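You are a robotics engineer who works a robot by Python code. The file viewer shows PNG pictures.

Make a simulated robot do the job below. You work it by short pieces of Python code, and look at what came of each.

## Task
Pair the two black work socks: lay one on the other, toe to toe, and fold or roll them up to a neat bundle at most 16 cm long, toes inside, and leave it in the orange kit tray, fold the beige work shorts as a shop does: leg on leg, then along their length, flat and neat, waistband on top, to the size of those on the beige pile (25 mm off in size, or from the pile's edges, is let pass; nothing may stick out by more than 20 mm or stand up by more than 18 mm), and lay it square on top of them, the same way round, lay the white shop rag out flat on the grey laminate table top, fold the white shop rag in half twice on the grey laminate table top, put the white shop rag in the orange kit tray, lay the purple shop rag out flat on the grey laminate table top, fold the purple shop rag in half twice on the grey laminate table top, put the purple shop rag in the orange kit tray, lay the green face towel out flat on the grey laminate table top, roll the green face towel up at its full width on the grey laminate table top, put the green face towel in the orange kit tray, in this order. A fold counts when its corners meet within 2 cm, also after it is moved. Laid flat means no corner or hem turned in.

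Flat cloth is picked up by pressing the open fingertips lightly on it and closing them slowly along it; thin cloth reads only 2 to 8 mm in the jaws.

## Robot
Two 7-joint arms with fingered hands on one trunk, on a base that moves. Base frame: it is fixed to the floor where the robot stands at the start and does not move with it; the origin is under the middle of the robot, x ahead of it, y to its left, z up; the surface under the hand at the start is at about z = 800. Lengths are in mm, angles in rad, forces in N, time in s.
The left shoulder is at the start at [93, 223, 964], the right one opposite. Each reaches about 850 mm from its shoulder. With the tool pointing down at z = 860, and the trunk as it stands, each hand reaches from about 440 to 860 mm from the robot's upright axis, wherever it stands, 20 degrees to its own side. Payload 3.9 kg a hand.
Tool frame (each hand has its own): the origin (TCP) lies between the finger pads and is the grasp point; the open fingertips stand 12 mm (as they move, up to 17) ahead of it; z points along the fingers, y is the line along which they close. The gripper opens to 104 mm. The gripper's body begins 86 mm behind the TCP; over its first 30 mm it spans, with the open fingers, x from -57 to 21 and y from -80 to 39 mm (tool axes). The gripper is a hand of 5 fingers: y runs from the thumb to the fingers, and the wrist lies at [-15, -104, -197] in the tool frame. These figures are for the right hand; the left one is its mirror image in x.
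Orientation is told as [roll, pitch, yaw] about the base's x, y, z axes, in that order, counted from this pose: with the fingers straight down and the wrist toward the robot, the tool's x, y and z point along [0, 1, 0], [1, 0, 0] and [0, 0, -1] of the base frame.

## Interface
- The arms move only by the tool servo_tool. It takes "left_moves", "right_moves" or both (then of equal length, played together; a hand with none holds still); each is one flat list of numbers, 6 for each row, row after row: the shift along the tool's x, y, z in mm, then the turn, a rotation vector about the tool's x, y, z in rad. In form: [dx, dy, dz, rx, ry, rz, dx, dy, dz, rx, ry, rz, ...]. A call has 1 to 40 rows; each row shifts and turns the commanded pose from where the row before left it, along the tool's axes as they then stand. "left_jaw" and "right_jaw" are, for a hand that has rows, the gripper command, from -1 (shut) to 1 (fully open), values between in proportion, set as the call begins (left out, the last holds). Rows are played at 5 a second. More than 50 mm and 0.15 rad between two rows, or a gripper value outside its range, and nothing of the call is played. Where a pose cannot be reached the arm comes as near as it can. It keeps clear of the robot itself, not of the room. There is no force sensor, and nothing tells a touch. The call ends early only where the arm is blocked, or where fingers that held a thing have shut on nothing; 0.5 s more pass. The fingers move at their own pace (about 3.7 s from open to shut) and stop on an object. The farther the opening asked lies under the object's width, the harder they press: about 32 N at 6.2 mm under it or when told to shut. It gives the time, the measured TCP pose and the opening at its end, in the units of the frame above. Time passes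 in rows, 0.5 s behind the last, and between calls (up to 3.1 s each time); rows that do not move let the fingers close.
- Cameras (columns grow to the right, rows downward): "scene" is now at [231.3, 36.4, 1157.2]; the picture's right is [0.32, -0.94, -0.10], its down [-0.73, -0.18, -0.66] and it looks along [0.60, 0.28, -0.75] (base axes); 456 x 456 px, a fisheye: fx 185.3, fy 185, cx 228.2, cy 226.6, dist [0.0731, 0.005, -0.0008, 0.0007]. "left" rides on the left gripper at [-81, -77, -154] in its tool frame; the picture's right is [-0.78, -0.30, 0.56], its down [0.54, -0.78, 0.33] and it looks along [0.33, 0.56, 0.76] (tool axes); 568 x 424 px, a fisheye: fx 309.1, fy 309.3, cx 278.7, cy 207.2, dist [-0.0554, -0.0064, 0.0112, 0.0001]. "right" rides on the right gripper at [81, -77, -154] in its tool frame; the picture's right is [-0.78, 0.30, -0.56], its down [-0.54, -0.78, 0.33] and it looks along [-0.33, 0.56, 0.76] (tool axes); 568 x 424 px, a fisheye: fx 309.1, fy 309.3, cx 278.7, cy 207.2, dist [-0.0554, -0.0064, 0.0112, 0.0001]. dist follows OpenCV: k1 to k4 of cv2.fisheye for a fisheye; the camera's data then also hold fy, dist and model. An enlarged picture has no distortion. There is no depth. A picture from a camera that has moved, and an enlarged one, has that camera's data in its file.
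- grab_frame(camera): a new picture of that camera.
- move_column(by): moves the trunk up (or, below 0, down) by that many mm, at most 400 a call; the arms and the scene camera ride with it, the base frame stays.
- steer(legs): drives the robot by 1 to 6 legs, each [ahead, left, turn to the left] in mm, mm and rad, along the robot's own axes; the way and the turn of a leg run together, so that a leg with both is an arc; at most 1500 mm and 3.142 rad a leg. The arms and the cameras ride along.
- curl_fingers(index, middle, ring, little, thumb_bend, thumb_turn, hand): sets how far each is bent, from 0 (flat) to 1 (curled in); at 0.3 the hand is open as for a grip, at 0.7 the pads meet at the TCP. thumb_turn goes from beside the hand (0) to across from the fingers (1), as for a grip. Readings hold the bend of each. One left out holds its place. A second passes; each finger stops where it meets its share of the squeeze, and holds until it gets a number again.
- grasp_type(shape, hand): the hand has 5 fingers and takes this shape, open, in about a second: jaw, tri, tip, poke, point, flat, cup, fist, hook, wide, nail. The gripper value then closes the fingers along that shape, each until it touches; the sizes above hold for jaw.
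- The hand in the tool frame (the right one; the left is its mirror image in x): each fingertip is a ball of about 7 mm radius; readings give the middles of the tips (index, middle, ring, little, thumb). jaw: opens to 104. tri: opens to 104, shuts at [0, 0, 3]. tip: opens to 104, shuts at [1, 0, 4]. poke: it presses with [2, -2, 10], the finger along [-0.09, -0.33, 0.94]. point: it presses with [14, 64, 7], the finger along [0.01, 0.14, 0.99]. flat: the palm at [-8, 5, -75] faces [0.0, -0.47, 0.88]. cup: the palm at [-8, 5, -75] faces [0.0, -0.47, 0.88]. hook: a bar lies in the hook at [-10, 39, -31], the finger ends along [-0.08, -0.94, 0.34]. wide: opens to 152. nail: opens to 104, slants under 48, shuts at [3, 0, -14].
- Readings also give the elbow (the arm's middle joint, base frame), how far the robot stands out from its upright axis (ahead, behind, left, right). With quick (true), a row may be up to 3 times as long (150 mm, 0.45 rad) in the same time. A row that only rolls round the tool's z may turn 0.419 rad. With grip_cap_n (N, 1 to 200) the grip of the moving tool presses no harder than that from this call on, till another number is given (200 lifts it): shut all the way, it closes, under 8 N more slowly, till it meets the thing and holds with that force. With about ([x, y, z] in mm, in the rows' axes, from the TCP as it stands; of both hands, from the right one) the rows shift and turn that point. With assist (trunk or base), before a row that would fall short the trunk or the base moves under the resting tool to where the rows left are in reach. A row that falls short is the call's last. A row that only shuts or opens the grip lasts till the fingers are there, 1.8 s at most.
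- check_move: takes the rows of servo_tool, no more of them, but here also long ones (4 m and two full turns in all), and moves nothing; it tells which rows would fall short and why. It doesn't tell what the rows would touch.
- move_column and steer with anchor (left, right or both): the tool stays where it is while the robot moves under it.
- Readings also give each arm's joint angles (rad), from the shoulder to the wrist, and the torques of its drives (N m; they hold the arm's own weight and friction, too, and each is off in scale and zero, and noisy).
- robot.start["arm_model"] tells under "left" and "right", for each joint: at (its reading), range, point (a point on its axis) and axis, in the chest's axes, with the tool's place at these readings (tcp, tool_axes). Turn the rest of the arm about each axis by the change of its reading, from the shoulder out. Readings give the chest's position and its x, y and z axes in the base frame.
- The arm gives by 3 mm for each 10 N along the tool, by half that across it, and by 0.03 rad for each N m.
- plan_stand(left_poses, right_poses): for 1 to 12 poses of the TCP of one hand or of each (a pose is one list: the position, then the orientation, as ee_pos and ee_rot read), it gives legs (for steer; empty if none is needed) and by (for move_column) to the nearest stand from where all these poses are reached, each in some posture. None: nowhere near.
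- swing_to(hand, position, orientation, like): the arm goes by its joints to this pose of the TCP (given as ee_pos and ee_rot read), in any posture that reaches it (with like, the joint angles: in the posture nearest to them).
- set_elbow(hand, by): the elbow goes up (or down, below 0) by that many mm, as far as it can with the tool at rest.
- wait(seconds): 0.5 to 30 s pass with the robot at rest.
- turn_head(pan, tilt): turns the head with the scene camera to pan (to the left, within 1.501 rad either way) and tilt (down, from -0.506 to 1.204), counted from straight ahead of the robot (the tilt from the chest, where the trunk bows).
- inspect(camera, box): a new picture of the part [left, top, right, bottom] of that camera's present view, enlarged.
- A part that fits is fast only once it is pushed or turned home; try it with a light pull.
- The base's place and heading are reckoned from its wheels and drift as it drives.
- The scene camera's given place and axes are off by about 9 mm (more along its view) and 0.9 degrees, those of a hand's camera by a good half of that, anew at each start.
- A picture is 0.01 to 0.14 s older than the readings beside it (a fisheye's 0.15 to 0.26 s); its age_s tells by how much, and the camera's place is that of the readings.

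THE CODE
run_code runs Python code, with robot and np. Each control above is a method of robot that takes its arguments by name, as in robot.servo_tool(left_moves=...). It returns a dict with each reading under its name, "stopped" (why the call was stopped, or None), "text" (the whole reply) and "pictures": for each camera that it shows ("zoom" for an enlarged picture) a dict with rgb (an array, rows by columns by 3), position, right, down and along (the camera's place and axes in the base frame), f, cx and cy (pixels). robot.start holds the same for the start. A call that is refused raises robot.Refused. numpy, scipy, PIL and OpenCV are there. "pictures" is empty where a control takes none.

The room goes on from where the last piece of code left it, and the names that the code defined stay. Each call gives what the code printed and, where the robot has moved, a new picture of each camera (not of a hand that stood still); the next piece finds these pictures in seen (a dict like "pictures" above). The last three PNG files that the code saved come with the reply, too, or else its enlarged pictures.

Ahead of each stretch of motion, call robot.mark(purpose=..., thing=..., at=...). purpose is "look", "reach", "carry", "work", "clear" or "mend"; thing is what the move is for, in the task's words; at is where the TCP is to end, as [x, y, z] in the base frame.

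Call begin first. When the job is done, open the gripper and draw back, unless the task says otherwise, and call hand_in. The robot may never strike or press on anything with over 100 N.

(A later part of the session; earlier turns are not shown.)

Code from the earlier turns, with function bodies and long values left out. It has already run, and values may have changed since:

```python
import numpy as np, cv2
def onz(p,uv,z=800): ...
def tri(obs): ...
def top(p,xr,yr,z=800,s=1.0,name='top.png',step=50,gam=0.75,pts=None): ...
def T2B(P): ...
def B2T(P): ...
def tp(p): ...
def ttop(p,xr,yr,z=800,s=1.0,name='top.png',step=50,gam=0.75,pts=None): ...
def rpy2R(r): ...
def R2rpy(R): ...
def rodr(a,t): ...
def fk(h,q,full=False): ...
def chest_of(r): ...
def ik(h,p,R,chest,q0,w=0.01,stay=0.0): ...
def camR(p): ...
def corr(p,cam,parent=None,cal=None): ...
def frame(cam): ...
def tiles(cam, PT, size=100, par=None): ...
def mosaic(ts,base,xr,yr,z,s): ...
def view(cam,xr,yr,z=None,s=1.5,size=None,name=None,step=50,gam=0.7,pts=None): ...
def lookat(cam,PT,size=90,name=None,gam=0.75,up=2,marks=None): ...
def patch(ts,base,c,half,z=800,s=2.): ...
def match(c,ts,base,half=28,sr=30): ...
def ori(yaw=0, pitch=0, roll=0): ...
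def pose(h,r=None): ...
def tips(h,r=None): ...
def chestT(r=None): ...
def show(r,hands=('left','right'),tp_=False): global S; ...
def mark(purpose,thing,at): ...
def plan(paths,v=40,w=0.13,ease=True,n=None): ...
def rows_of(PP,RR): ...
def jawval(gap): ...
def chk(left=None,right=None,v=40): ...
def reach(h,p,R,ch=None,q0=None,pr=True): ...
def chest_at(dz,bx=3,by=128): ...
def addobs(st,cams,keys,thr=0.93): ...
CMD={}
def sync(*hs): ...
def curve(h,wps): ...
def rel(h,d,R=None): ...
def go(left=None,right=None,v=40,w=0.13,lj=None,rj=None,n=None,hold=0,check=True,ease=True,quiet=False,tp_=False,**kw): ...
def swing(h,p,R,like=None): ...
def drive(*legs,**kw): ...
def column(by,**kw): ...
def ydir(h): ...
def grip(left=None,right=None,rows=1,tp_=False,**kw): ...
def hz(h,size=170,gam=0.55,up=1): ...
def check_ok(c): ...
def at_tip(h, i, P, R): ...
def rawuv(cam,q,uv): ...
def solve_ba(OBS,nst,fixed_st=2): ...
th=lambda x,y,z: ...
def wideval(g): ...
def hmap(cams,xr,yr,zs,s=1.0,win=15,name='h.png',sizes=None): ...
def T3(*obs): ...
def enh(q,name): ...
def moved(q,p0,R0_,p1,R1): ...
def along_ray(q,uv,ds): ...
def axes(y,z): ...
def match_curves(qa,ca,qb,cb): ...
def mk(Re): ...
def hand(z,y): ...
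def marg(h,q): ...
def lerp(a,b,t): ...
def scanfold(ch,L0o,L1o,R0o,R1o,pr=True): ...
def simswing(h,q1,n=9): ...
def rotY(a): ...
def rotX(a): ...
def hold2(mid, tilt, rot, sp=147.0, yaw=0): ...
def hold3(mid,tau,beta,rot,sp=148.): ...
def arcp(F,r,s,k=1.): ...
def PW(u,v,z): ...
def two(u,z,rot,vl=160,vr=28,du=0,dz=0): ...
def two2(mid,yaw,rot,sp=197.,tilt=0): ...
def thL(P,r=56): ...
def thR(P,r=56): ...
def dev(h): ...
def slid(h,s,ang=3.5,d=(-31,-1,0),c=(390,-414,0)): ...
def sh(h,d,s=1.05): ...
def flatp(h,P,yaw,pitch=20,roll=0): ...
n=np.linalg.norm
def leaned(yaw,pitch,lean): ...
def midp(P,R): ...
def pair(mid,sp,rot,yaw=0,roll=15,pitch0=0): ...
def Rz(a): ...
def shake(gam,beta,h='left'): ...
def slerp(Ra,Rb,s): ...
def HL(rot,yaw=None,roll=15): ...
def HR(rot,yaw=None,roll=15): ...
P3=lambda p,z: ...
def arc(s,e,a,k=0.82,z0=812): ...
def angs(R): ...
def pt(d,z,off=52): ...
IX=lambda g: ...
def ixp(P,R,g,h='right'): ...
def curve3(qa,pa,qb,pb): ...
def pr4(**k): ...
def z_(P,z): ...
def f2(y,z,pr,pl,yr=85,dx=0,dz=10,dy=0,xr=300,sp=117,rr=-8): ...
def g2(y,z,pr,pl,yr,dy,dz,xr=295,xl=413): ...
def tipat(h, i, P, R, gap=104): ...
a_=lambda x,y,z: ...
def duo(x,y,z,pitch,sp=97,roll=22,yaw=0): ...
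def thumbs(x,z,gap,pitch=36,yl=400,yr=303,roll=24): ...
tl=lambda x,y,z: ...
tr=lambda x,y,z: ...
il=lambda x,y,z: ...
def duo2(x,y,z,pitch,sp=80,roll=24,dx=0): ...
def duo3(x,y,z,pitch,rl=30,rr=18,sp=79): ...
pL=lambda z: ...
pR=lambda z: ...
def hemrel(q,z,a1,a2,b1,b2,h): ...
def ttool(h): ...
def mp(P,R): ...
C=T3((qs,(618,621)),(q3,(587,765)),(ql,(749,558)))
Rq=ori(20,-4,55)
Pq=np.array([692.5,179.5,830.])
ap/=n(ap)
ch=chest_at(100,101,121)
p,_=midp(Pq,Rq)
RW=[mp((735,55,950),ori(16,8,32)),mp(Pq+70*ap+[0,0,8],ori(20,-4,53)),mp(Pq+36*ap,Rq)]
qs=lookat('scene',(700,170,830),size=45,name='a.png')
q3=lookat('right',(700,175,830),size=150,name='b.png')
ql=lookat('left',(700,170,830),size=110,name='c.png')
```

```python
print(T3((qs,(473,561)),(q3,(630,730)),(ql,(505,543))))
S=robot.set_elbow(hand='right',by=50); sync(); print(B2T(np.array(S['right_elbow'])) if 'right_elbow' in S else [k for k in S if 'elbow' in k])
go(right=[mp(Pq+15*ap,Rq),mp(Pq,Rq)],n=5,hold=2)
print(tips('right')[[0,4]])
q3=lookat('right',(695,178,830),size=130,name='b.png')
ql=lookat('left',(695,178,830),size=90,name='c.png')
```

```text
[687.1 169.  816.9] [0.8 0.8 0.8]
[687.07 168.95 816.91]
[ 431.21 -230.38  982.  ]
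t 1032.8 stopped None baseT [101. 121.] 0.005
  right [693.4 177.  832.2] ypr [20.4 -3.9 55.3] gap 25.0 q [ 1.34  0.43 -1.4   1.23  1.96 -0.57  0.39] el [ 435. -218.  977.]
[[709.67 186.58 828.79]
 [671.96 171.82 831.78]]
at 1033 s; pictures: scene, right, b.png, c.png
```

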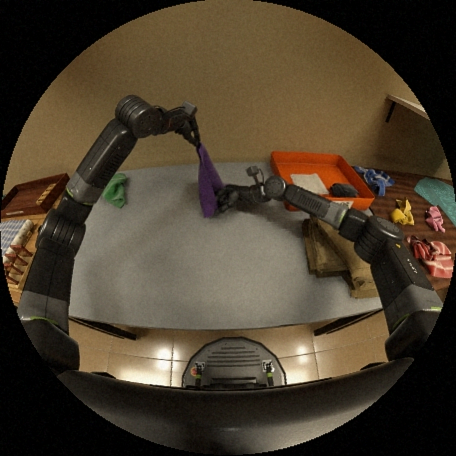

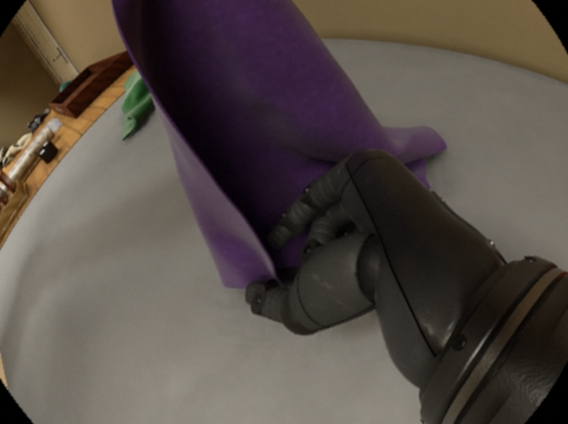

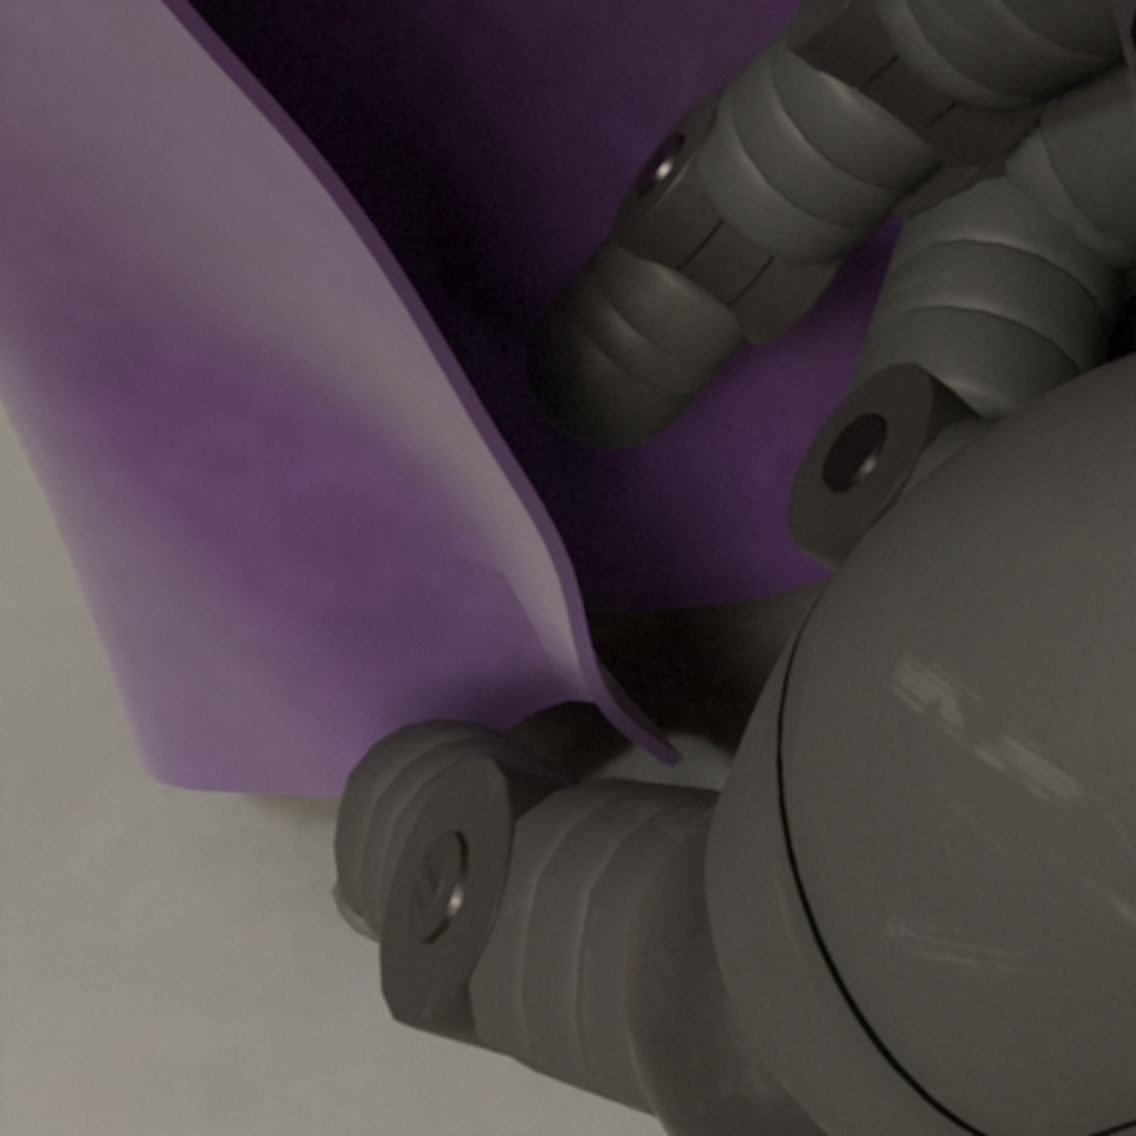

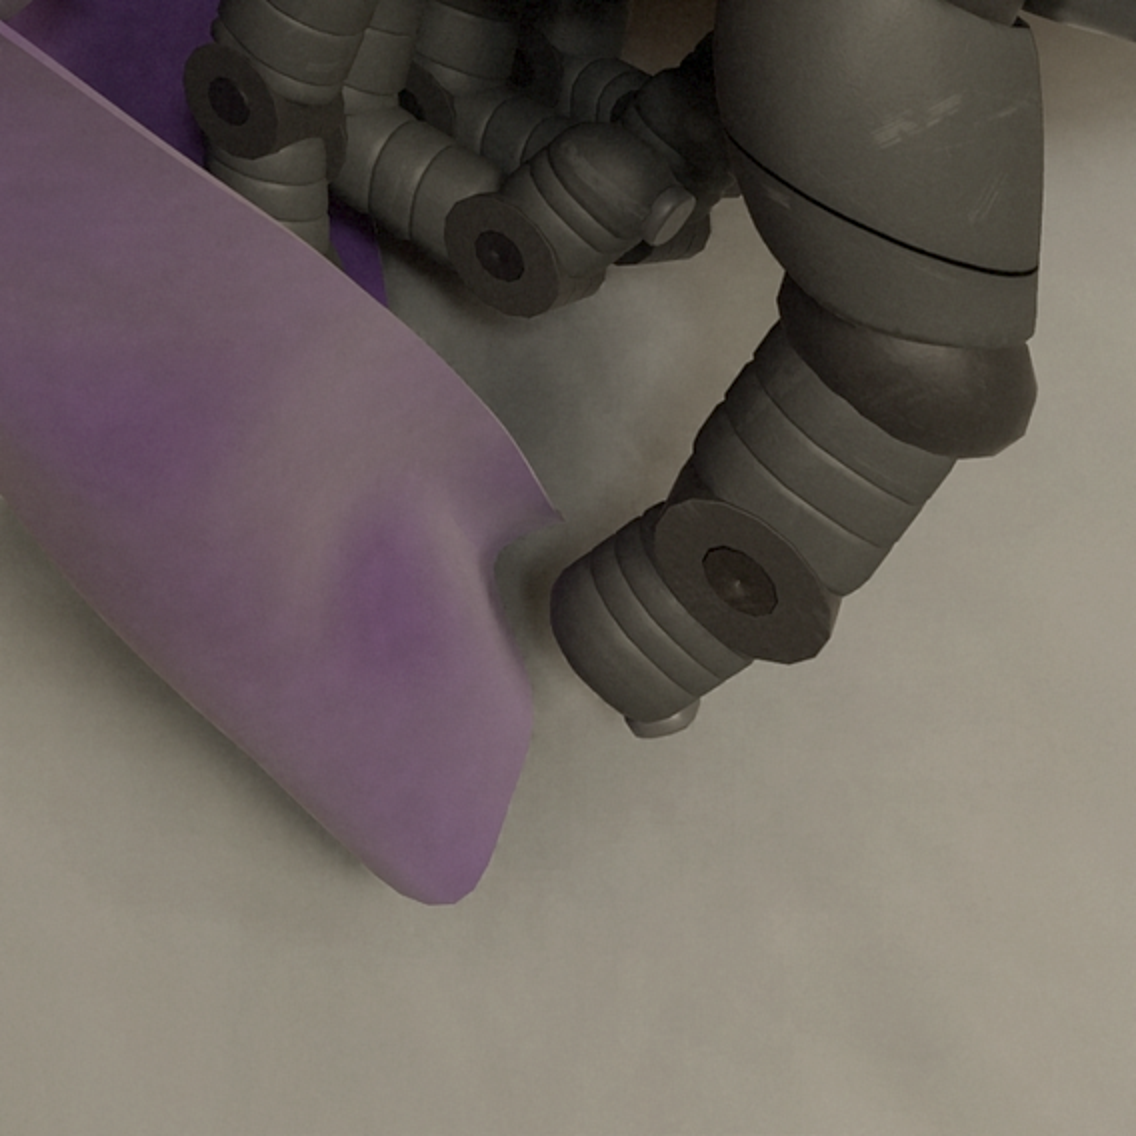

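```python
Pq2=Pq+np.array([-1.5,3,0])
go(right=[mp(Pq2,Rq)],n=1,hold=7,rj=-1,grip_cap_n=8)
print(ttool('right'))
q3=lookat('right',(690,180,830),size=130,name='b.png')
ql=lookat('left',(690,180,830),size=90,name='c.png')
```

```text
t 1034.8 stopped None baseT [101. 121.] 0.005
  right [692.5 180.2 831.9] ypr [20.3 -3.9 55.3] gap 0.0 q [ 1.34  0.42 -1.41  1.23  1.96 -0.57  0.4 ] el [ 435. -217.  977.]
[[ 2.8  4.7  4.7]
 [ 1.  -7.5  4. ]]
at 1035 s; pictures: scene, right, b.png, c.png
```

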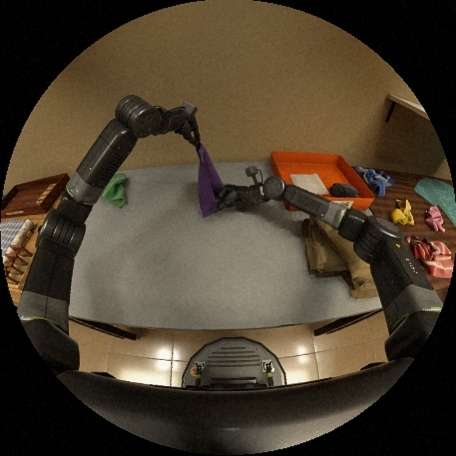

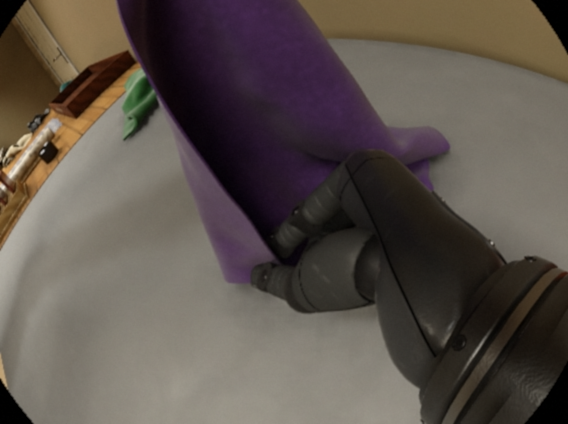

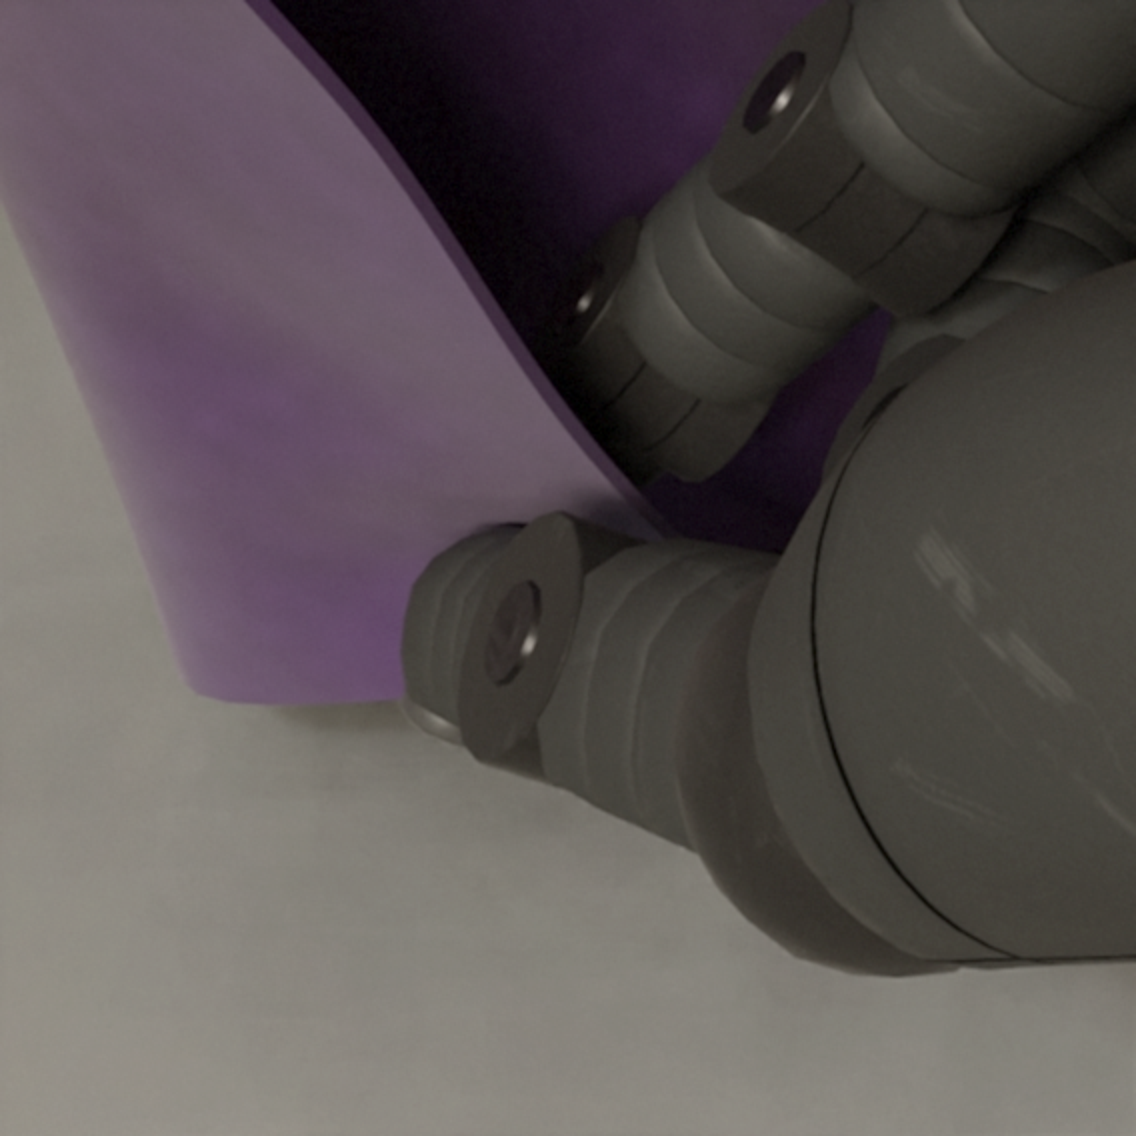

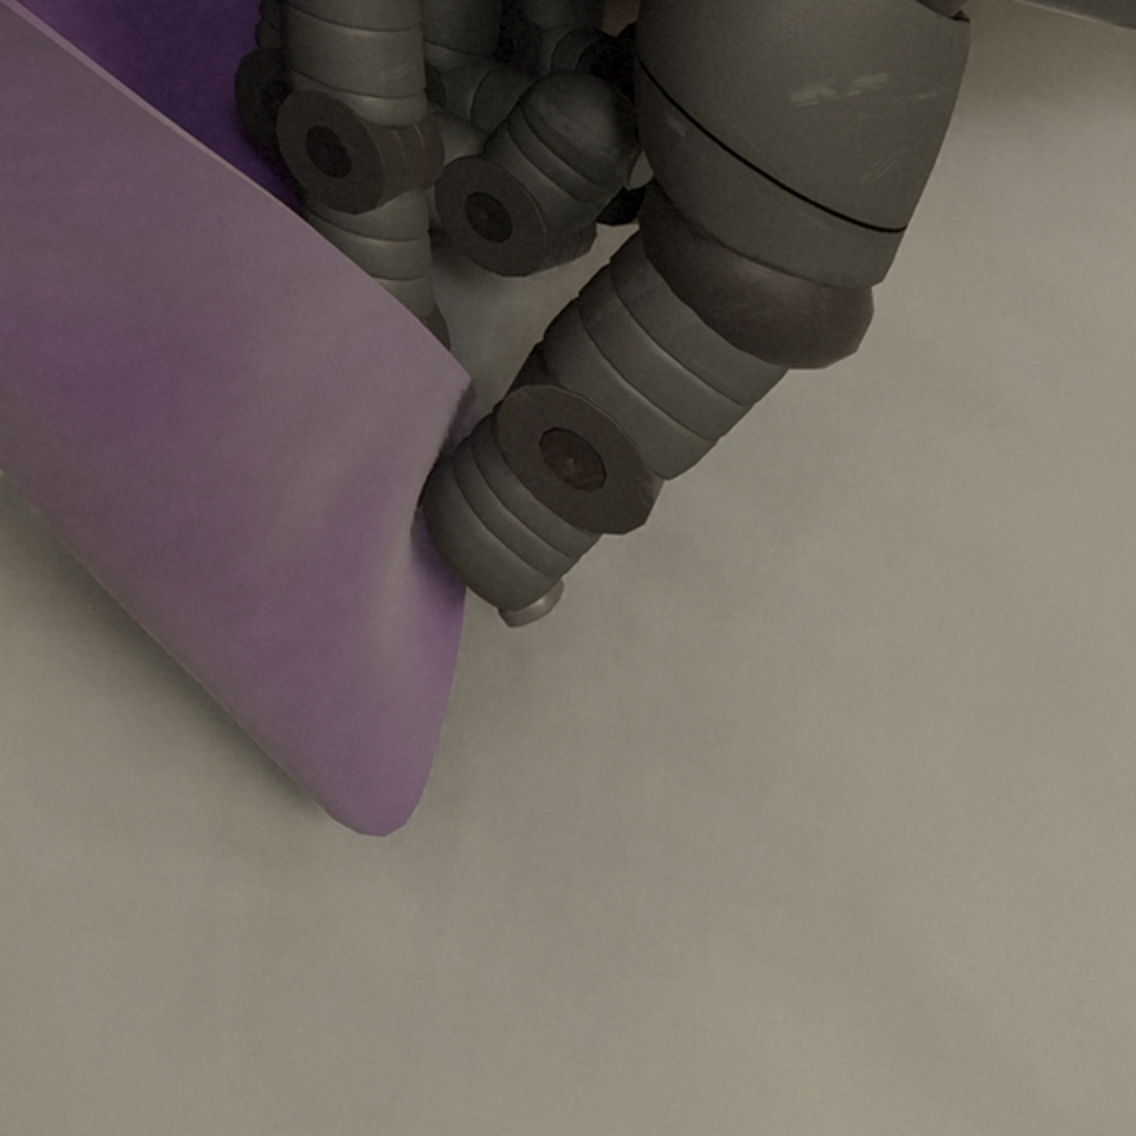

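```python
Lm=[np.array(v,float) for v in ((755,222,1046),(745,228,1060),(732,234,1088),(720,238,1115))]
dirs=[np.array(v,float) for v in ((-0.28,-0.42,-0.86),(-0.18,-0.76,-0.62),(-0.06,-0.95,-0.30),(0,-1,0))]
rad=[218,212,212,214]
Rl0=CMD['left'][1]; Rl1=ori(-8,28,-12)
LW=[mp(Lm[i],slerp(Rl0,Rl1,(i+1)/4)) for i in range(4)]
RW=[mp(Lm[i]+rad[i]*dirs[i]/n(dirs[i]),o) for i,o in enumerate((ori(18,2,44),ori(14,11,28),ori(11,20,13),ori(8,28,2)))]
print([w[0].round() for w in RW]); print(chk(left=LW,right=RW)['text'][:150])
mark('work','purple shop rag',RW[-1][0])
try:
    go(left=LW,right=RW,n=22,hold=4)
except RuntimeError: sync()
print(ttool('left'),ttool('right'))
q3=lookat('right',(720,170,1010),size=330,name='b.png')
ql=lookat('left',(720,90,1010),size=330,name='c.png')
qs=lookat('scene',(720,130,990),size=140,name='a.png')
```

```text
[array([694., 128., 861.]), array([707.,  65., 931.]), array([ 718.,   31., 1027.]), array([ 718.,   24., 1118.])]
every row is in reach
left fingertips at the last pose, as now bent (base frame): [[600.0, 469.0, 1117.0], [561.0, 485.0, 1166.0], [554.0, 501.0, 1168
t 1040.2 stopped None baseT [101. 121.] 0.005
  left [ 718.   239.2 1118.1] ypr [ -8.1  28.2 -12.1] gap 0.0 q [ 1.53  0.61 -0.81  1.78  0.83 -1.31  0.81] el [ 419.  522. 1049.]
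  right [ 718.5   23.2 1117.5] ypr [ 7.8 28.   2.4] gap 0.0 q [ 2.16  0.66 -1.66  1.78  0.97 -1.08  1.2 ] el [ 390. -287. 1201.]
[[-2.1  4.7  5.1]
 [ 2.  -8.9  4. ]] [[ 4.1  5.7  5. ]
 [ 1.  -7.5  4. ]]
at 1041 s; pictures: scene, right, left, b.png, c.png, a.png
```

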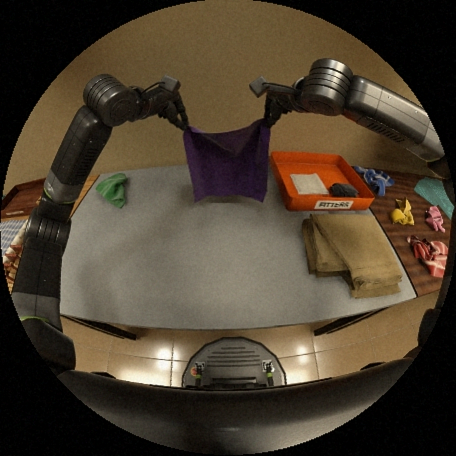

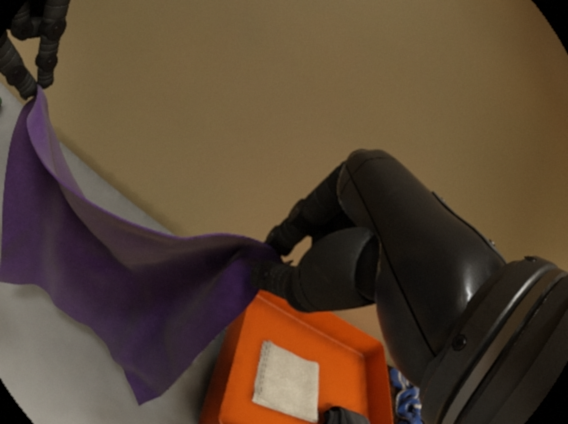

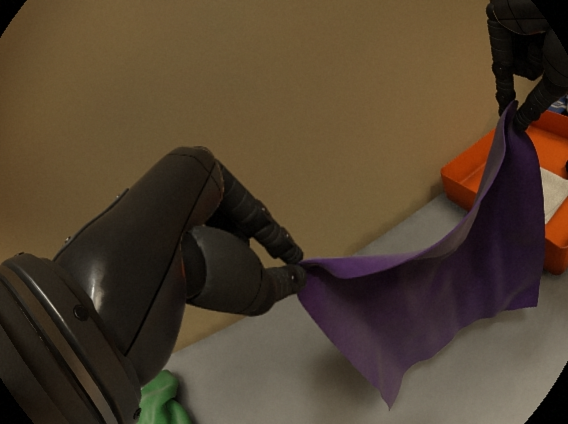

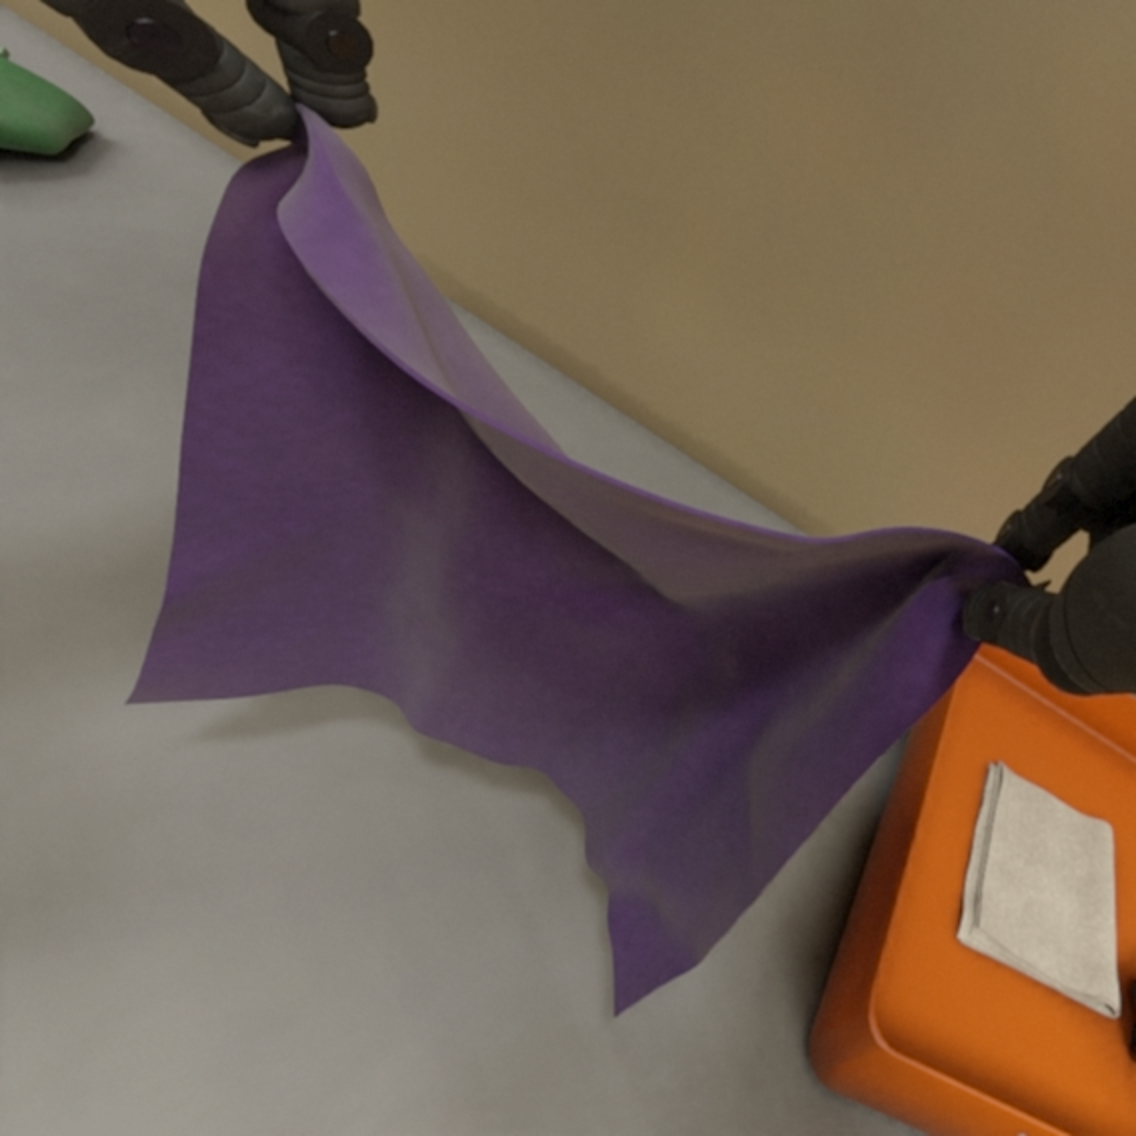

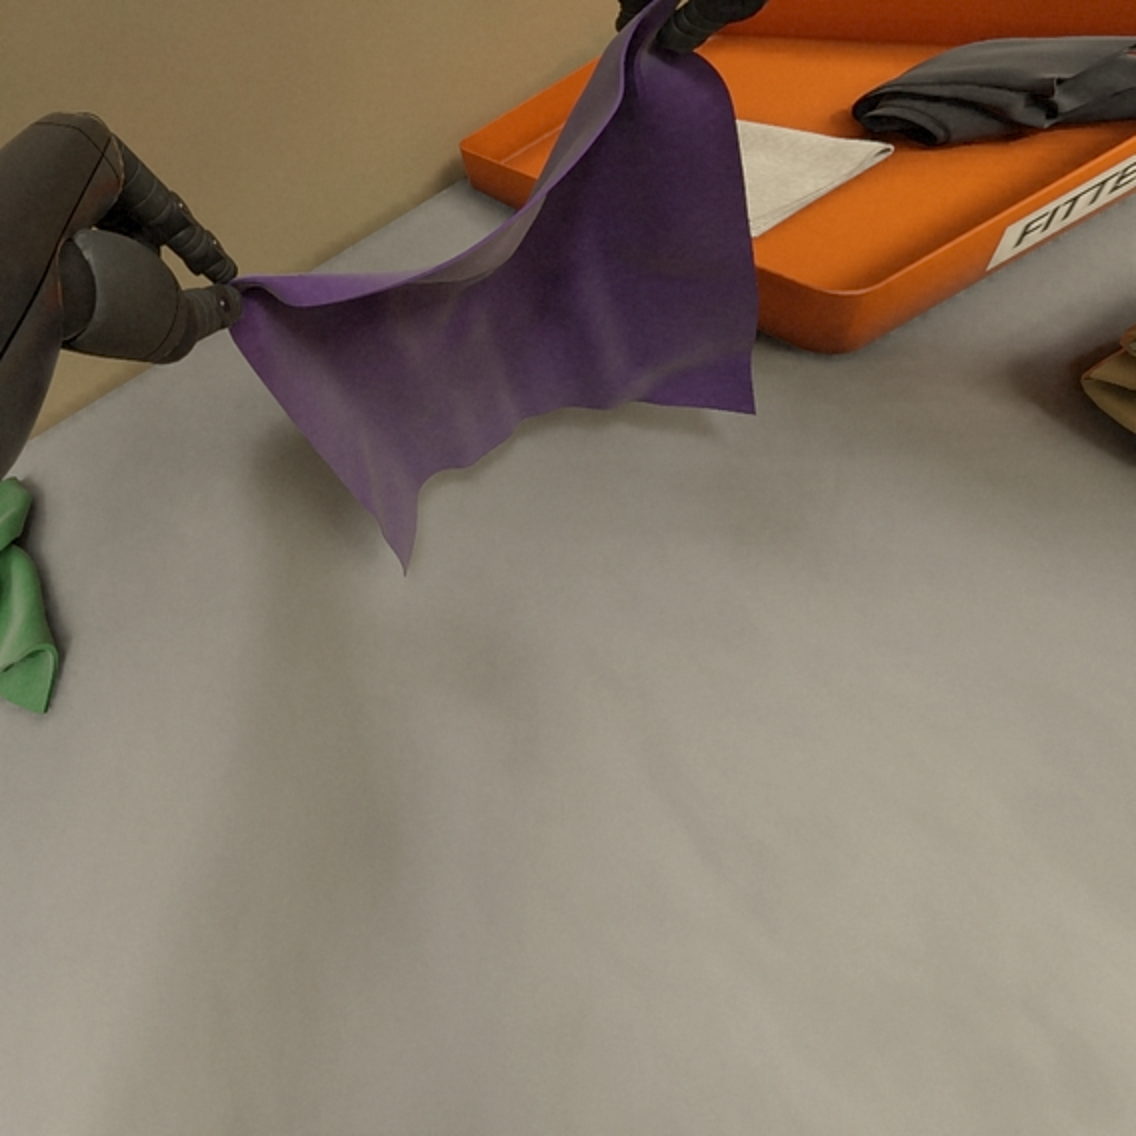

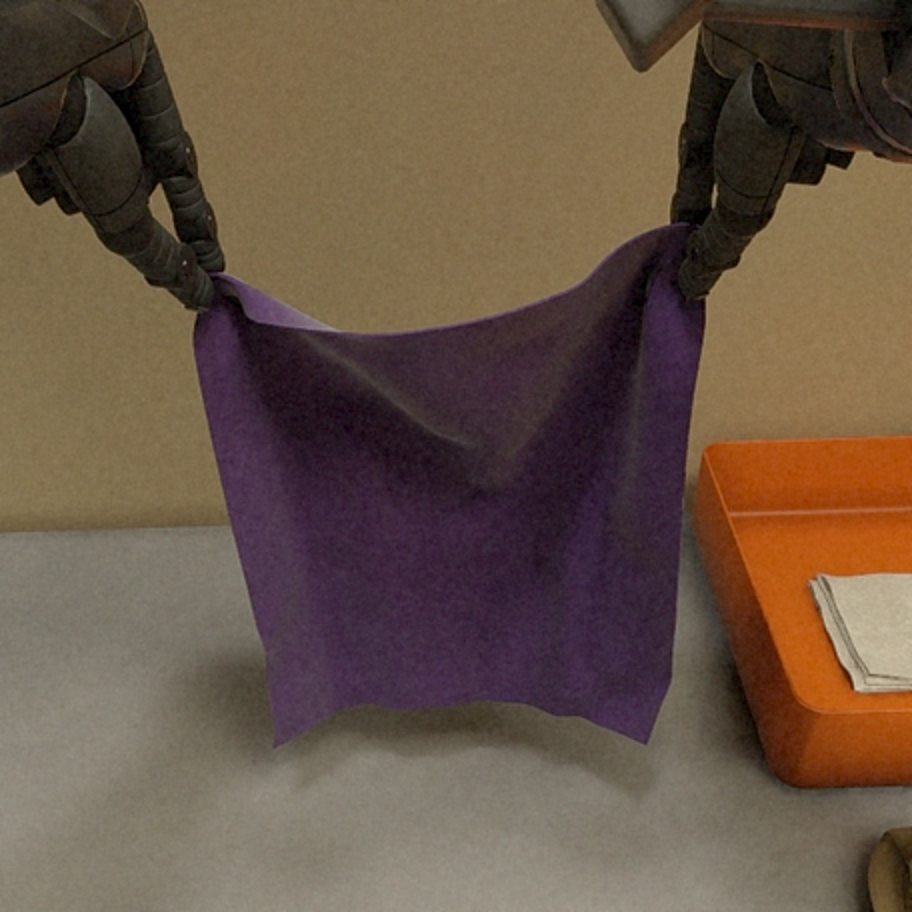

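```python
BL=T3((qs,(273,748)),(q3,(127,704)),(ql,(405,576))); BR=T3((qs,(648,745)),(q3,(616,1017)),(ql,(756,415)))
print(BL,BR,n(BL-BR))
c=curve3(q3,[(305,160),(280,215),(330,295),(400,365),(480,417),(570,460),(700,510),(810,540),(910,528),(990,545)],qs,[(212,272),(232,292),(250,320),(290,328),(340,333),(390,333),(450,325),(520,308),(575,290),(610,258),(650,232),(690,223)])
print(np.linalg.norm(np.diff(c,axis=0),axis=1).sum())
print(tips('left')[[0,4]].mean(0),tips('right')[[0,4]].mean(0))
```

```text
[692.7 247.4 856.1] [0.2 1.6 1.7]
[670.5  24.6 874.4] [3.1 3.8 2.4]
[692.71 247.36 856.11] [670.51  24.58 874.36] 224.62720026661685
(305, 160) [ 710.7  226.7 1106.2] 0.11
(280, 215) [ 696.4  215.3 1100.9] 0.21
(330, 295) [ 684.   190.  1101.5] 0.07
(400, 365) [ 677.   167.4 1102.8] 0.09
(480, 417) [ 675.6  148.4 1104. ] 0.14
(570, 460) [ 678.2  129.9 1104.9] 0.53
(700, 510) [ 682.3  101.7 1109.7] 0.17
(810, 540) [ 686.6   77.3 1116.8] 0.27
(910, 528) [ 705.3   58.2 1123.2] 0.38
(990, 545) [ 713.4   36.4 1128.3] 0.41
214.68543509466258
[ 718.1   238.13 1113.2 ] [ 719.34   26.06 1113.2 ]
at 1041 s; pictures: none, as the robot has not moved
```

```python
mark('carry','purple shop rag',(505,180,1117))
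drive([-215,155,0]); sync()
S=robot.set_elbow(hand='right',by=-120); sync()
print(pose('left')[0],pose('right')[0],B2T(np.array(S['right_elbow'])))
v=view('scene',(240,760),(40,560),z=800,s=1.7,name='a.png',step=50)
```

```text
t 1043.3 stopped None baseT [-117.  278.] 0.012
  left [ 502.6  395.  1117.8] ypr [ -7.9  28.2 -12.1] gap 0.0 q [ 1.53  0.61 -0.81  1.78  0.83 -1.31  0.8 ] el [ 203.  677. 1049.]
  right [ 503.7  178.7 1117.2] ypr [ 7.9 27.9  2.4] gap 0.0 q [ 2.16  0.66 -1.66  1.78  0.97 -1.08  1.2 ] el [ 175. -132. 1200.]
[ 501.89  395.07 1118.3 ] [ 503.    178.85 1117.6 ] [ 219.2  -105.32 1083.  ]
at 1046 s; pictures: scene, right, left, a.png
```

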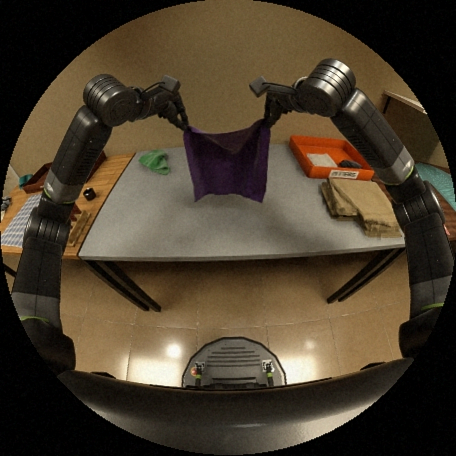

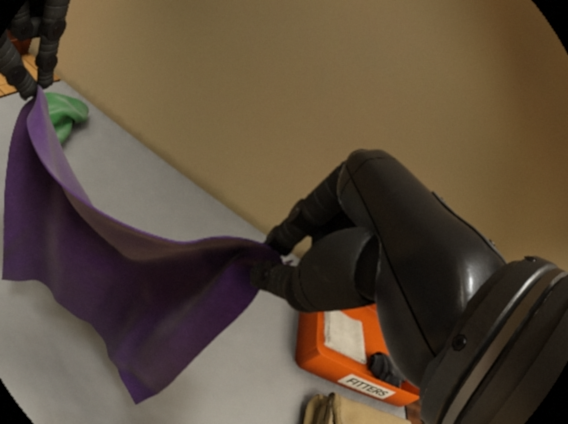

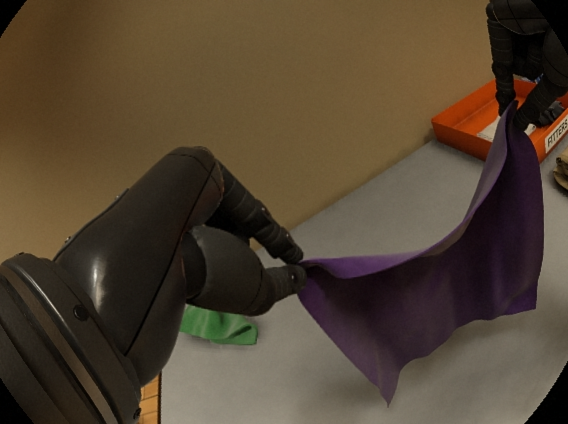

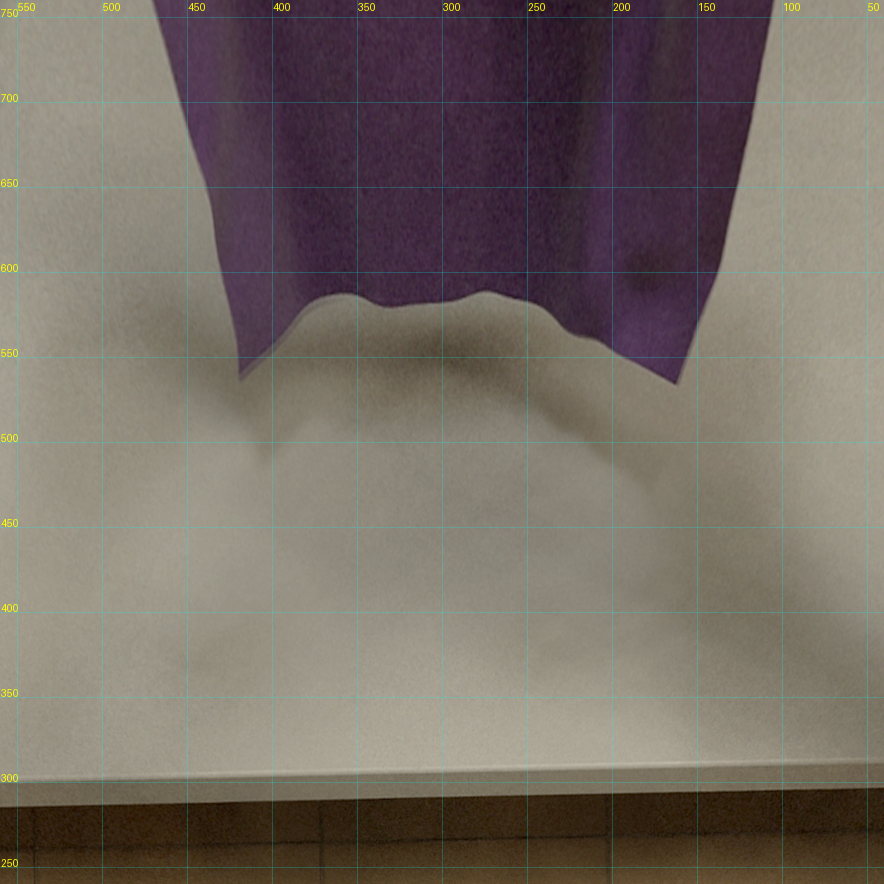

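```python
YC=287.
def two(x,z,pitch,sp=226,yl=-5,yr=5,rl=-12,rr=4,y=None):
    y=YC if y is None else y
    return mp((x,y+sp/2,z),ori(yl,pitch,rl)), mp((x,y-sp/2,z),ori(yr,pitch,rr))
ch=chest_at(100,-117,278)
for x,z,p in ((270,1075,5),(285,1075,5),(285,1075,15),(300,1050,5),(580,820,-15),(590,820,-10),(590,820,-20)):
    w=two(x,z,p); print(x,z,p); reach('left',*w[0],ch); reach('right',*w[1],ch)
WA=[two(400,1110,17,220),two(300,1090,7,224),two(278,1070,4)]
WB=[two(292,1040,3),two(340,995,0),two(400,940,-4),two(460,888,-8),two(520,845,-12),two(560,825,-15),two(578,818,-16)]
W=WA+WB
print(chk(left=[w[0] for w in W],right=[w[1] for w in W])['text'][:400])
```

```text
270 1075 5
left [ 270.  401. 1078.] [ -5.   5. -12.] q [ 2.2   0.96 -1.33  2.34  1.54 -1.47  1.42] err 0.0 0.0 el [ 115.  756. 1177.]
right [ 270.  174. 1078.] [5. 5. 4.] q [ 2.32  0.78 -1.45  2.29  1.53 -1.54  1.48] err 0.0 0.0 el [ 138. -165. 1218.]
285 1075 5
left [ 285.  401. 1078.] [ -5.   5. -12.] q [ 2.18  0.95 -1.35  2.29  1.51 -1.46  1.38] err 0.0 0.0 el [ 120.  754. 1175.]
right [ 285.  174. 1078.] [5. 5. 4.] q [ 2.3   0.78 -1.46  2.25  1.51 -1.53  1.44] err 0.0 0.0 el [ 142. -163. 1214.]
285 1075 15
left [ 284.  401. 1078.] [ -5.  15. -12.] q [ 2.14  0.99 -1.31  2.43  1.33 -1.43  1.46] err 0.1 0.0 el [ 113.  763. 1163.]
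right [ 284.  174. 1078.] [ 5. 15.  4.] q [ 2.29  0.8  -1.45  2.39  1.33 -1.53  1.55] err 0.0 0.0 el [ 138. -170. 1210.]
300 1050 5
left [ 300.  401. 1053.] [ -5.   5. -12.] q [ 2.1   0.95 -1.38  2.3   1.42 -1.42  1.38] err 0.0 0.0 el [ 125.  755. 1160.]
right [ 300.  174. 1053.] [5. 5. 4.] q [ 2.23  0.78 -1.5   2.26  1.42 -1.5   1.45] err 0.0 0.0 el [ 150. -164. 1200.]
580 820 -15
left [581. 401. 823.] [ -5. -15. -12.] q [ 1.53  0.28 -1.25  0.75  1.28 -1.19  0.44] err 0.0 0.0 el [ 252.  571. 1025.]
right [581. 174. 823.] [  5. -15.   4.] q [ 1.57  0.19 -1.33  0.71  1.2  -1.23  0.47] err 0.0 0.0 el [ 259.   11. 1034.]
590 820 -10
left [591. 401. 823.] [ -5. -10. -12.] q [ 1.5   0.31 -1.22  0.83  1.21 -1.13  0.47] err 0.0 0.0 el [ 248.  582. 1016.]
right [591. 174. 823.] [  5. -10.   4.] q [ 1.54  0.23 -1.3   0.8   1.12 -1.17  0.52] err 0.0 0.0 el [ 256.   -2. 1026.]
590 820 -20
left [591. 401. 823.] [ -5. -20. -12.] q [ 1.59  0.07 -1.15  0.31  1.28 -1.25  0.2 ] err 0.2 0.0 el [ 263.  505. 1045.]
right [591. 174. 823.] [  5. -20.   4.] q [ 1.62 -0.06 -1.16  0.18  1.15 -1.25  0.17] err 1.5 0.0 el [ 262.   91. 1056.]
every row is in reach
left fingertips at the last pose, as now bent (base frame): [[413.0, 573.0, 816.0], [416.0, 598.0, 875.0], [410.0, 615.0, 879.0], [406.0, 627.0, 882.0], [398.0, 573.0, 819.0]]
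right fingertips at the last pose, as now bent (base frame): [[488.0, 367.0, 815.0], [504.0, 357.0, 878.0], [510.0, 341.0, 883.0], [516.0, 330.0, 887.0], [477.0, 359.0, 820.0]]
at 1046 s; pictures: scene
```

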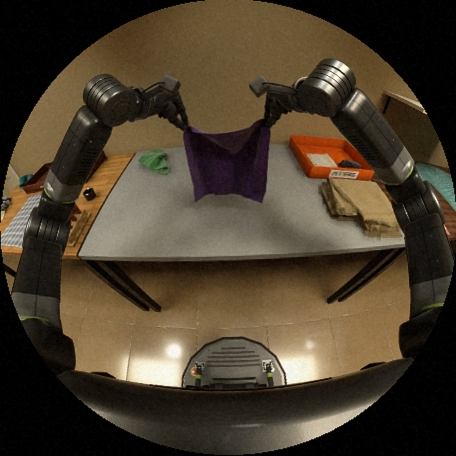

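```python
WA=[two(400,1112,17,220),two(300,1095,7,224),two(266,1062,3)]
mark('work','purple shop rag',WA[-1][1][0])
go(left=[w[0] for w in WA],right=[w[1] for w in WA],n=14,hold=5)
print(ttool('left'),ttool('right'))
q3=lookat('right',(275,300,900),size=330,name='b.png')
ql=lookat('left',(275,270,900),size=330,name='c.png')
qs=lookat('scene',(275,287,930),size=190,name='a.png')
```

```text
t 1049.8 stopped None baseT [-117.  278.] 0.012
  left [ 266.2  400.7 1065.9] ypr [ -5.    3.2 -12.2] gap 0.0 q [ 1.73  0.82 -0.87  2.34  1.41 -1.76  1.39] el [ 160.  730. 1102.]
  right [ 266.2  173.6 1065.1] ypr [4.8 3.3 4.2] gap 0.0 q [ 1.97  0.74 -1.14  2.31  1.43 -1.76  1.47] el [ 176. -152. 1159.]
[[-2.1  4.7  5.1]
 [ 2.  -8.9  4. ]] [[ 4.1  5.7  5. ]
 [ 1.  -7.5  4. ]]
at 1050 s; pictures: scene, right, left, b.png, c.png, a.png
```

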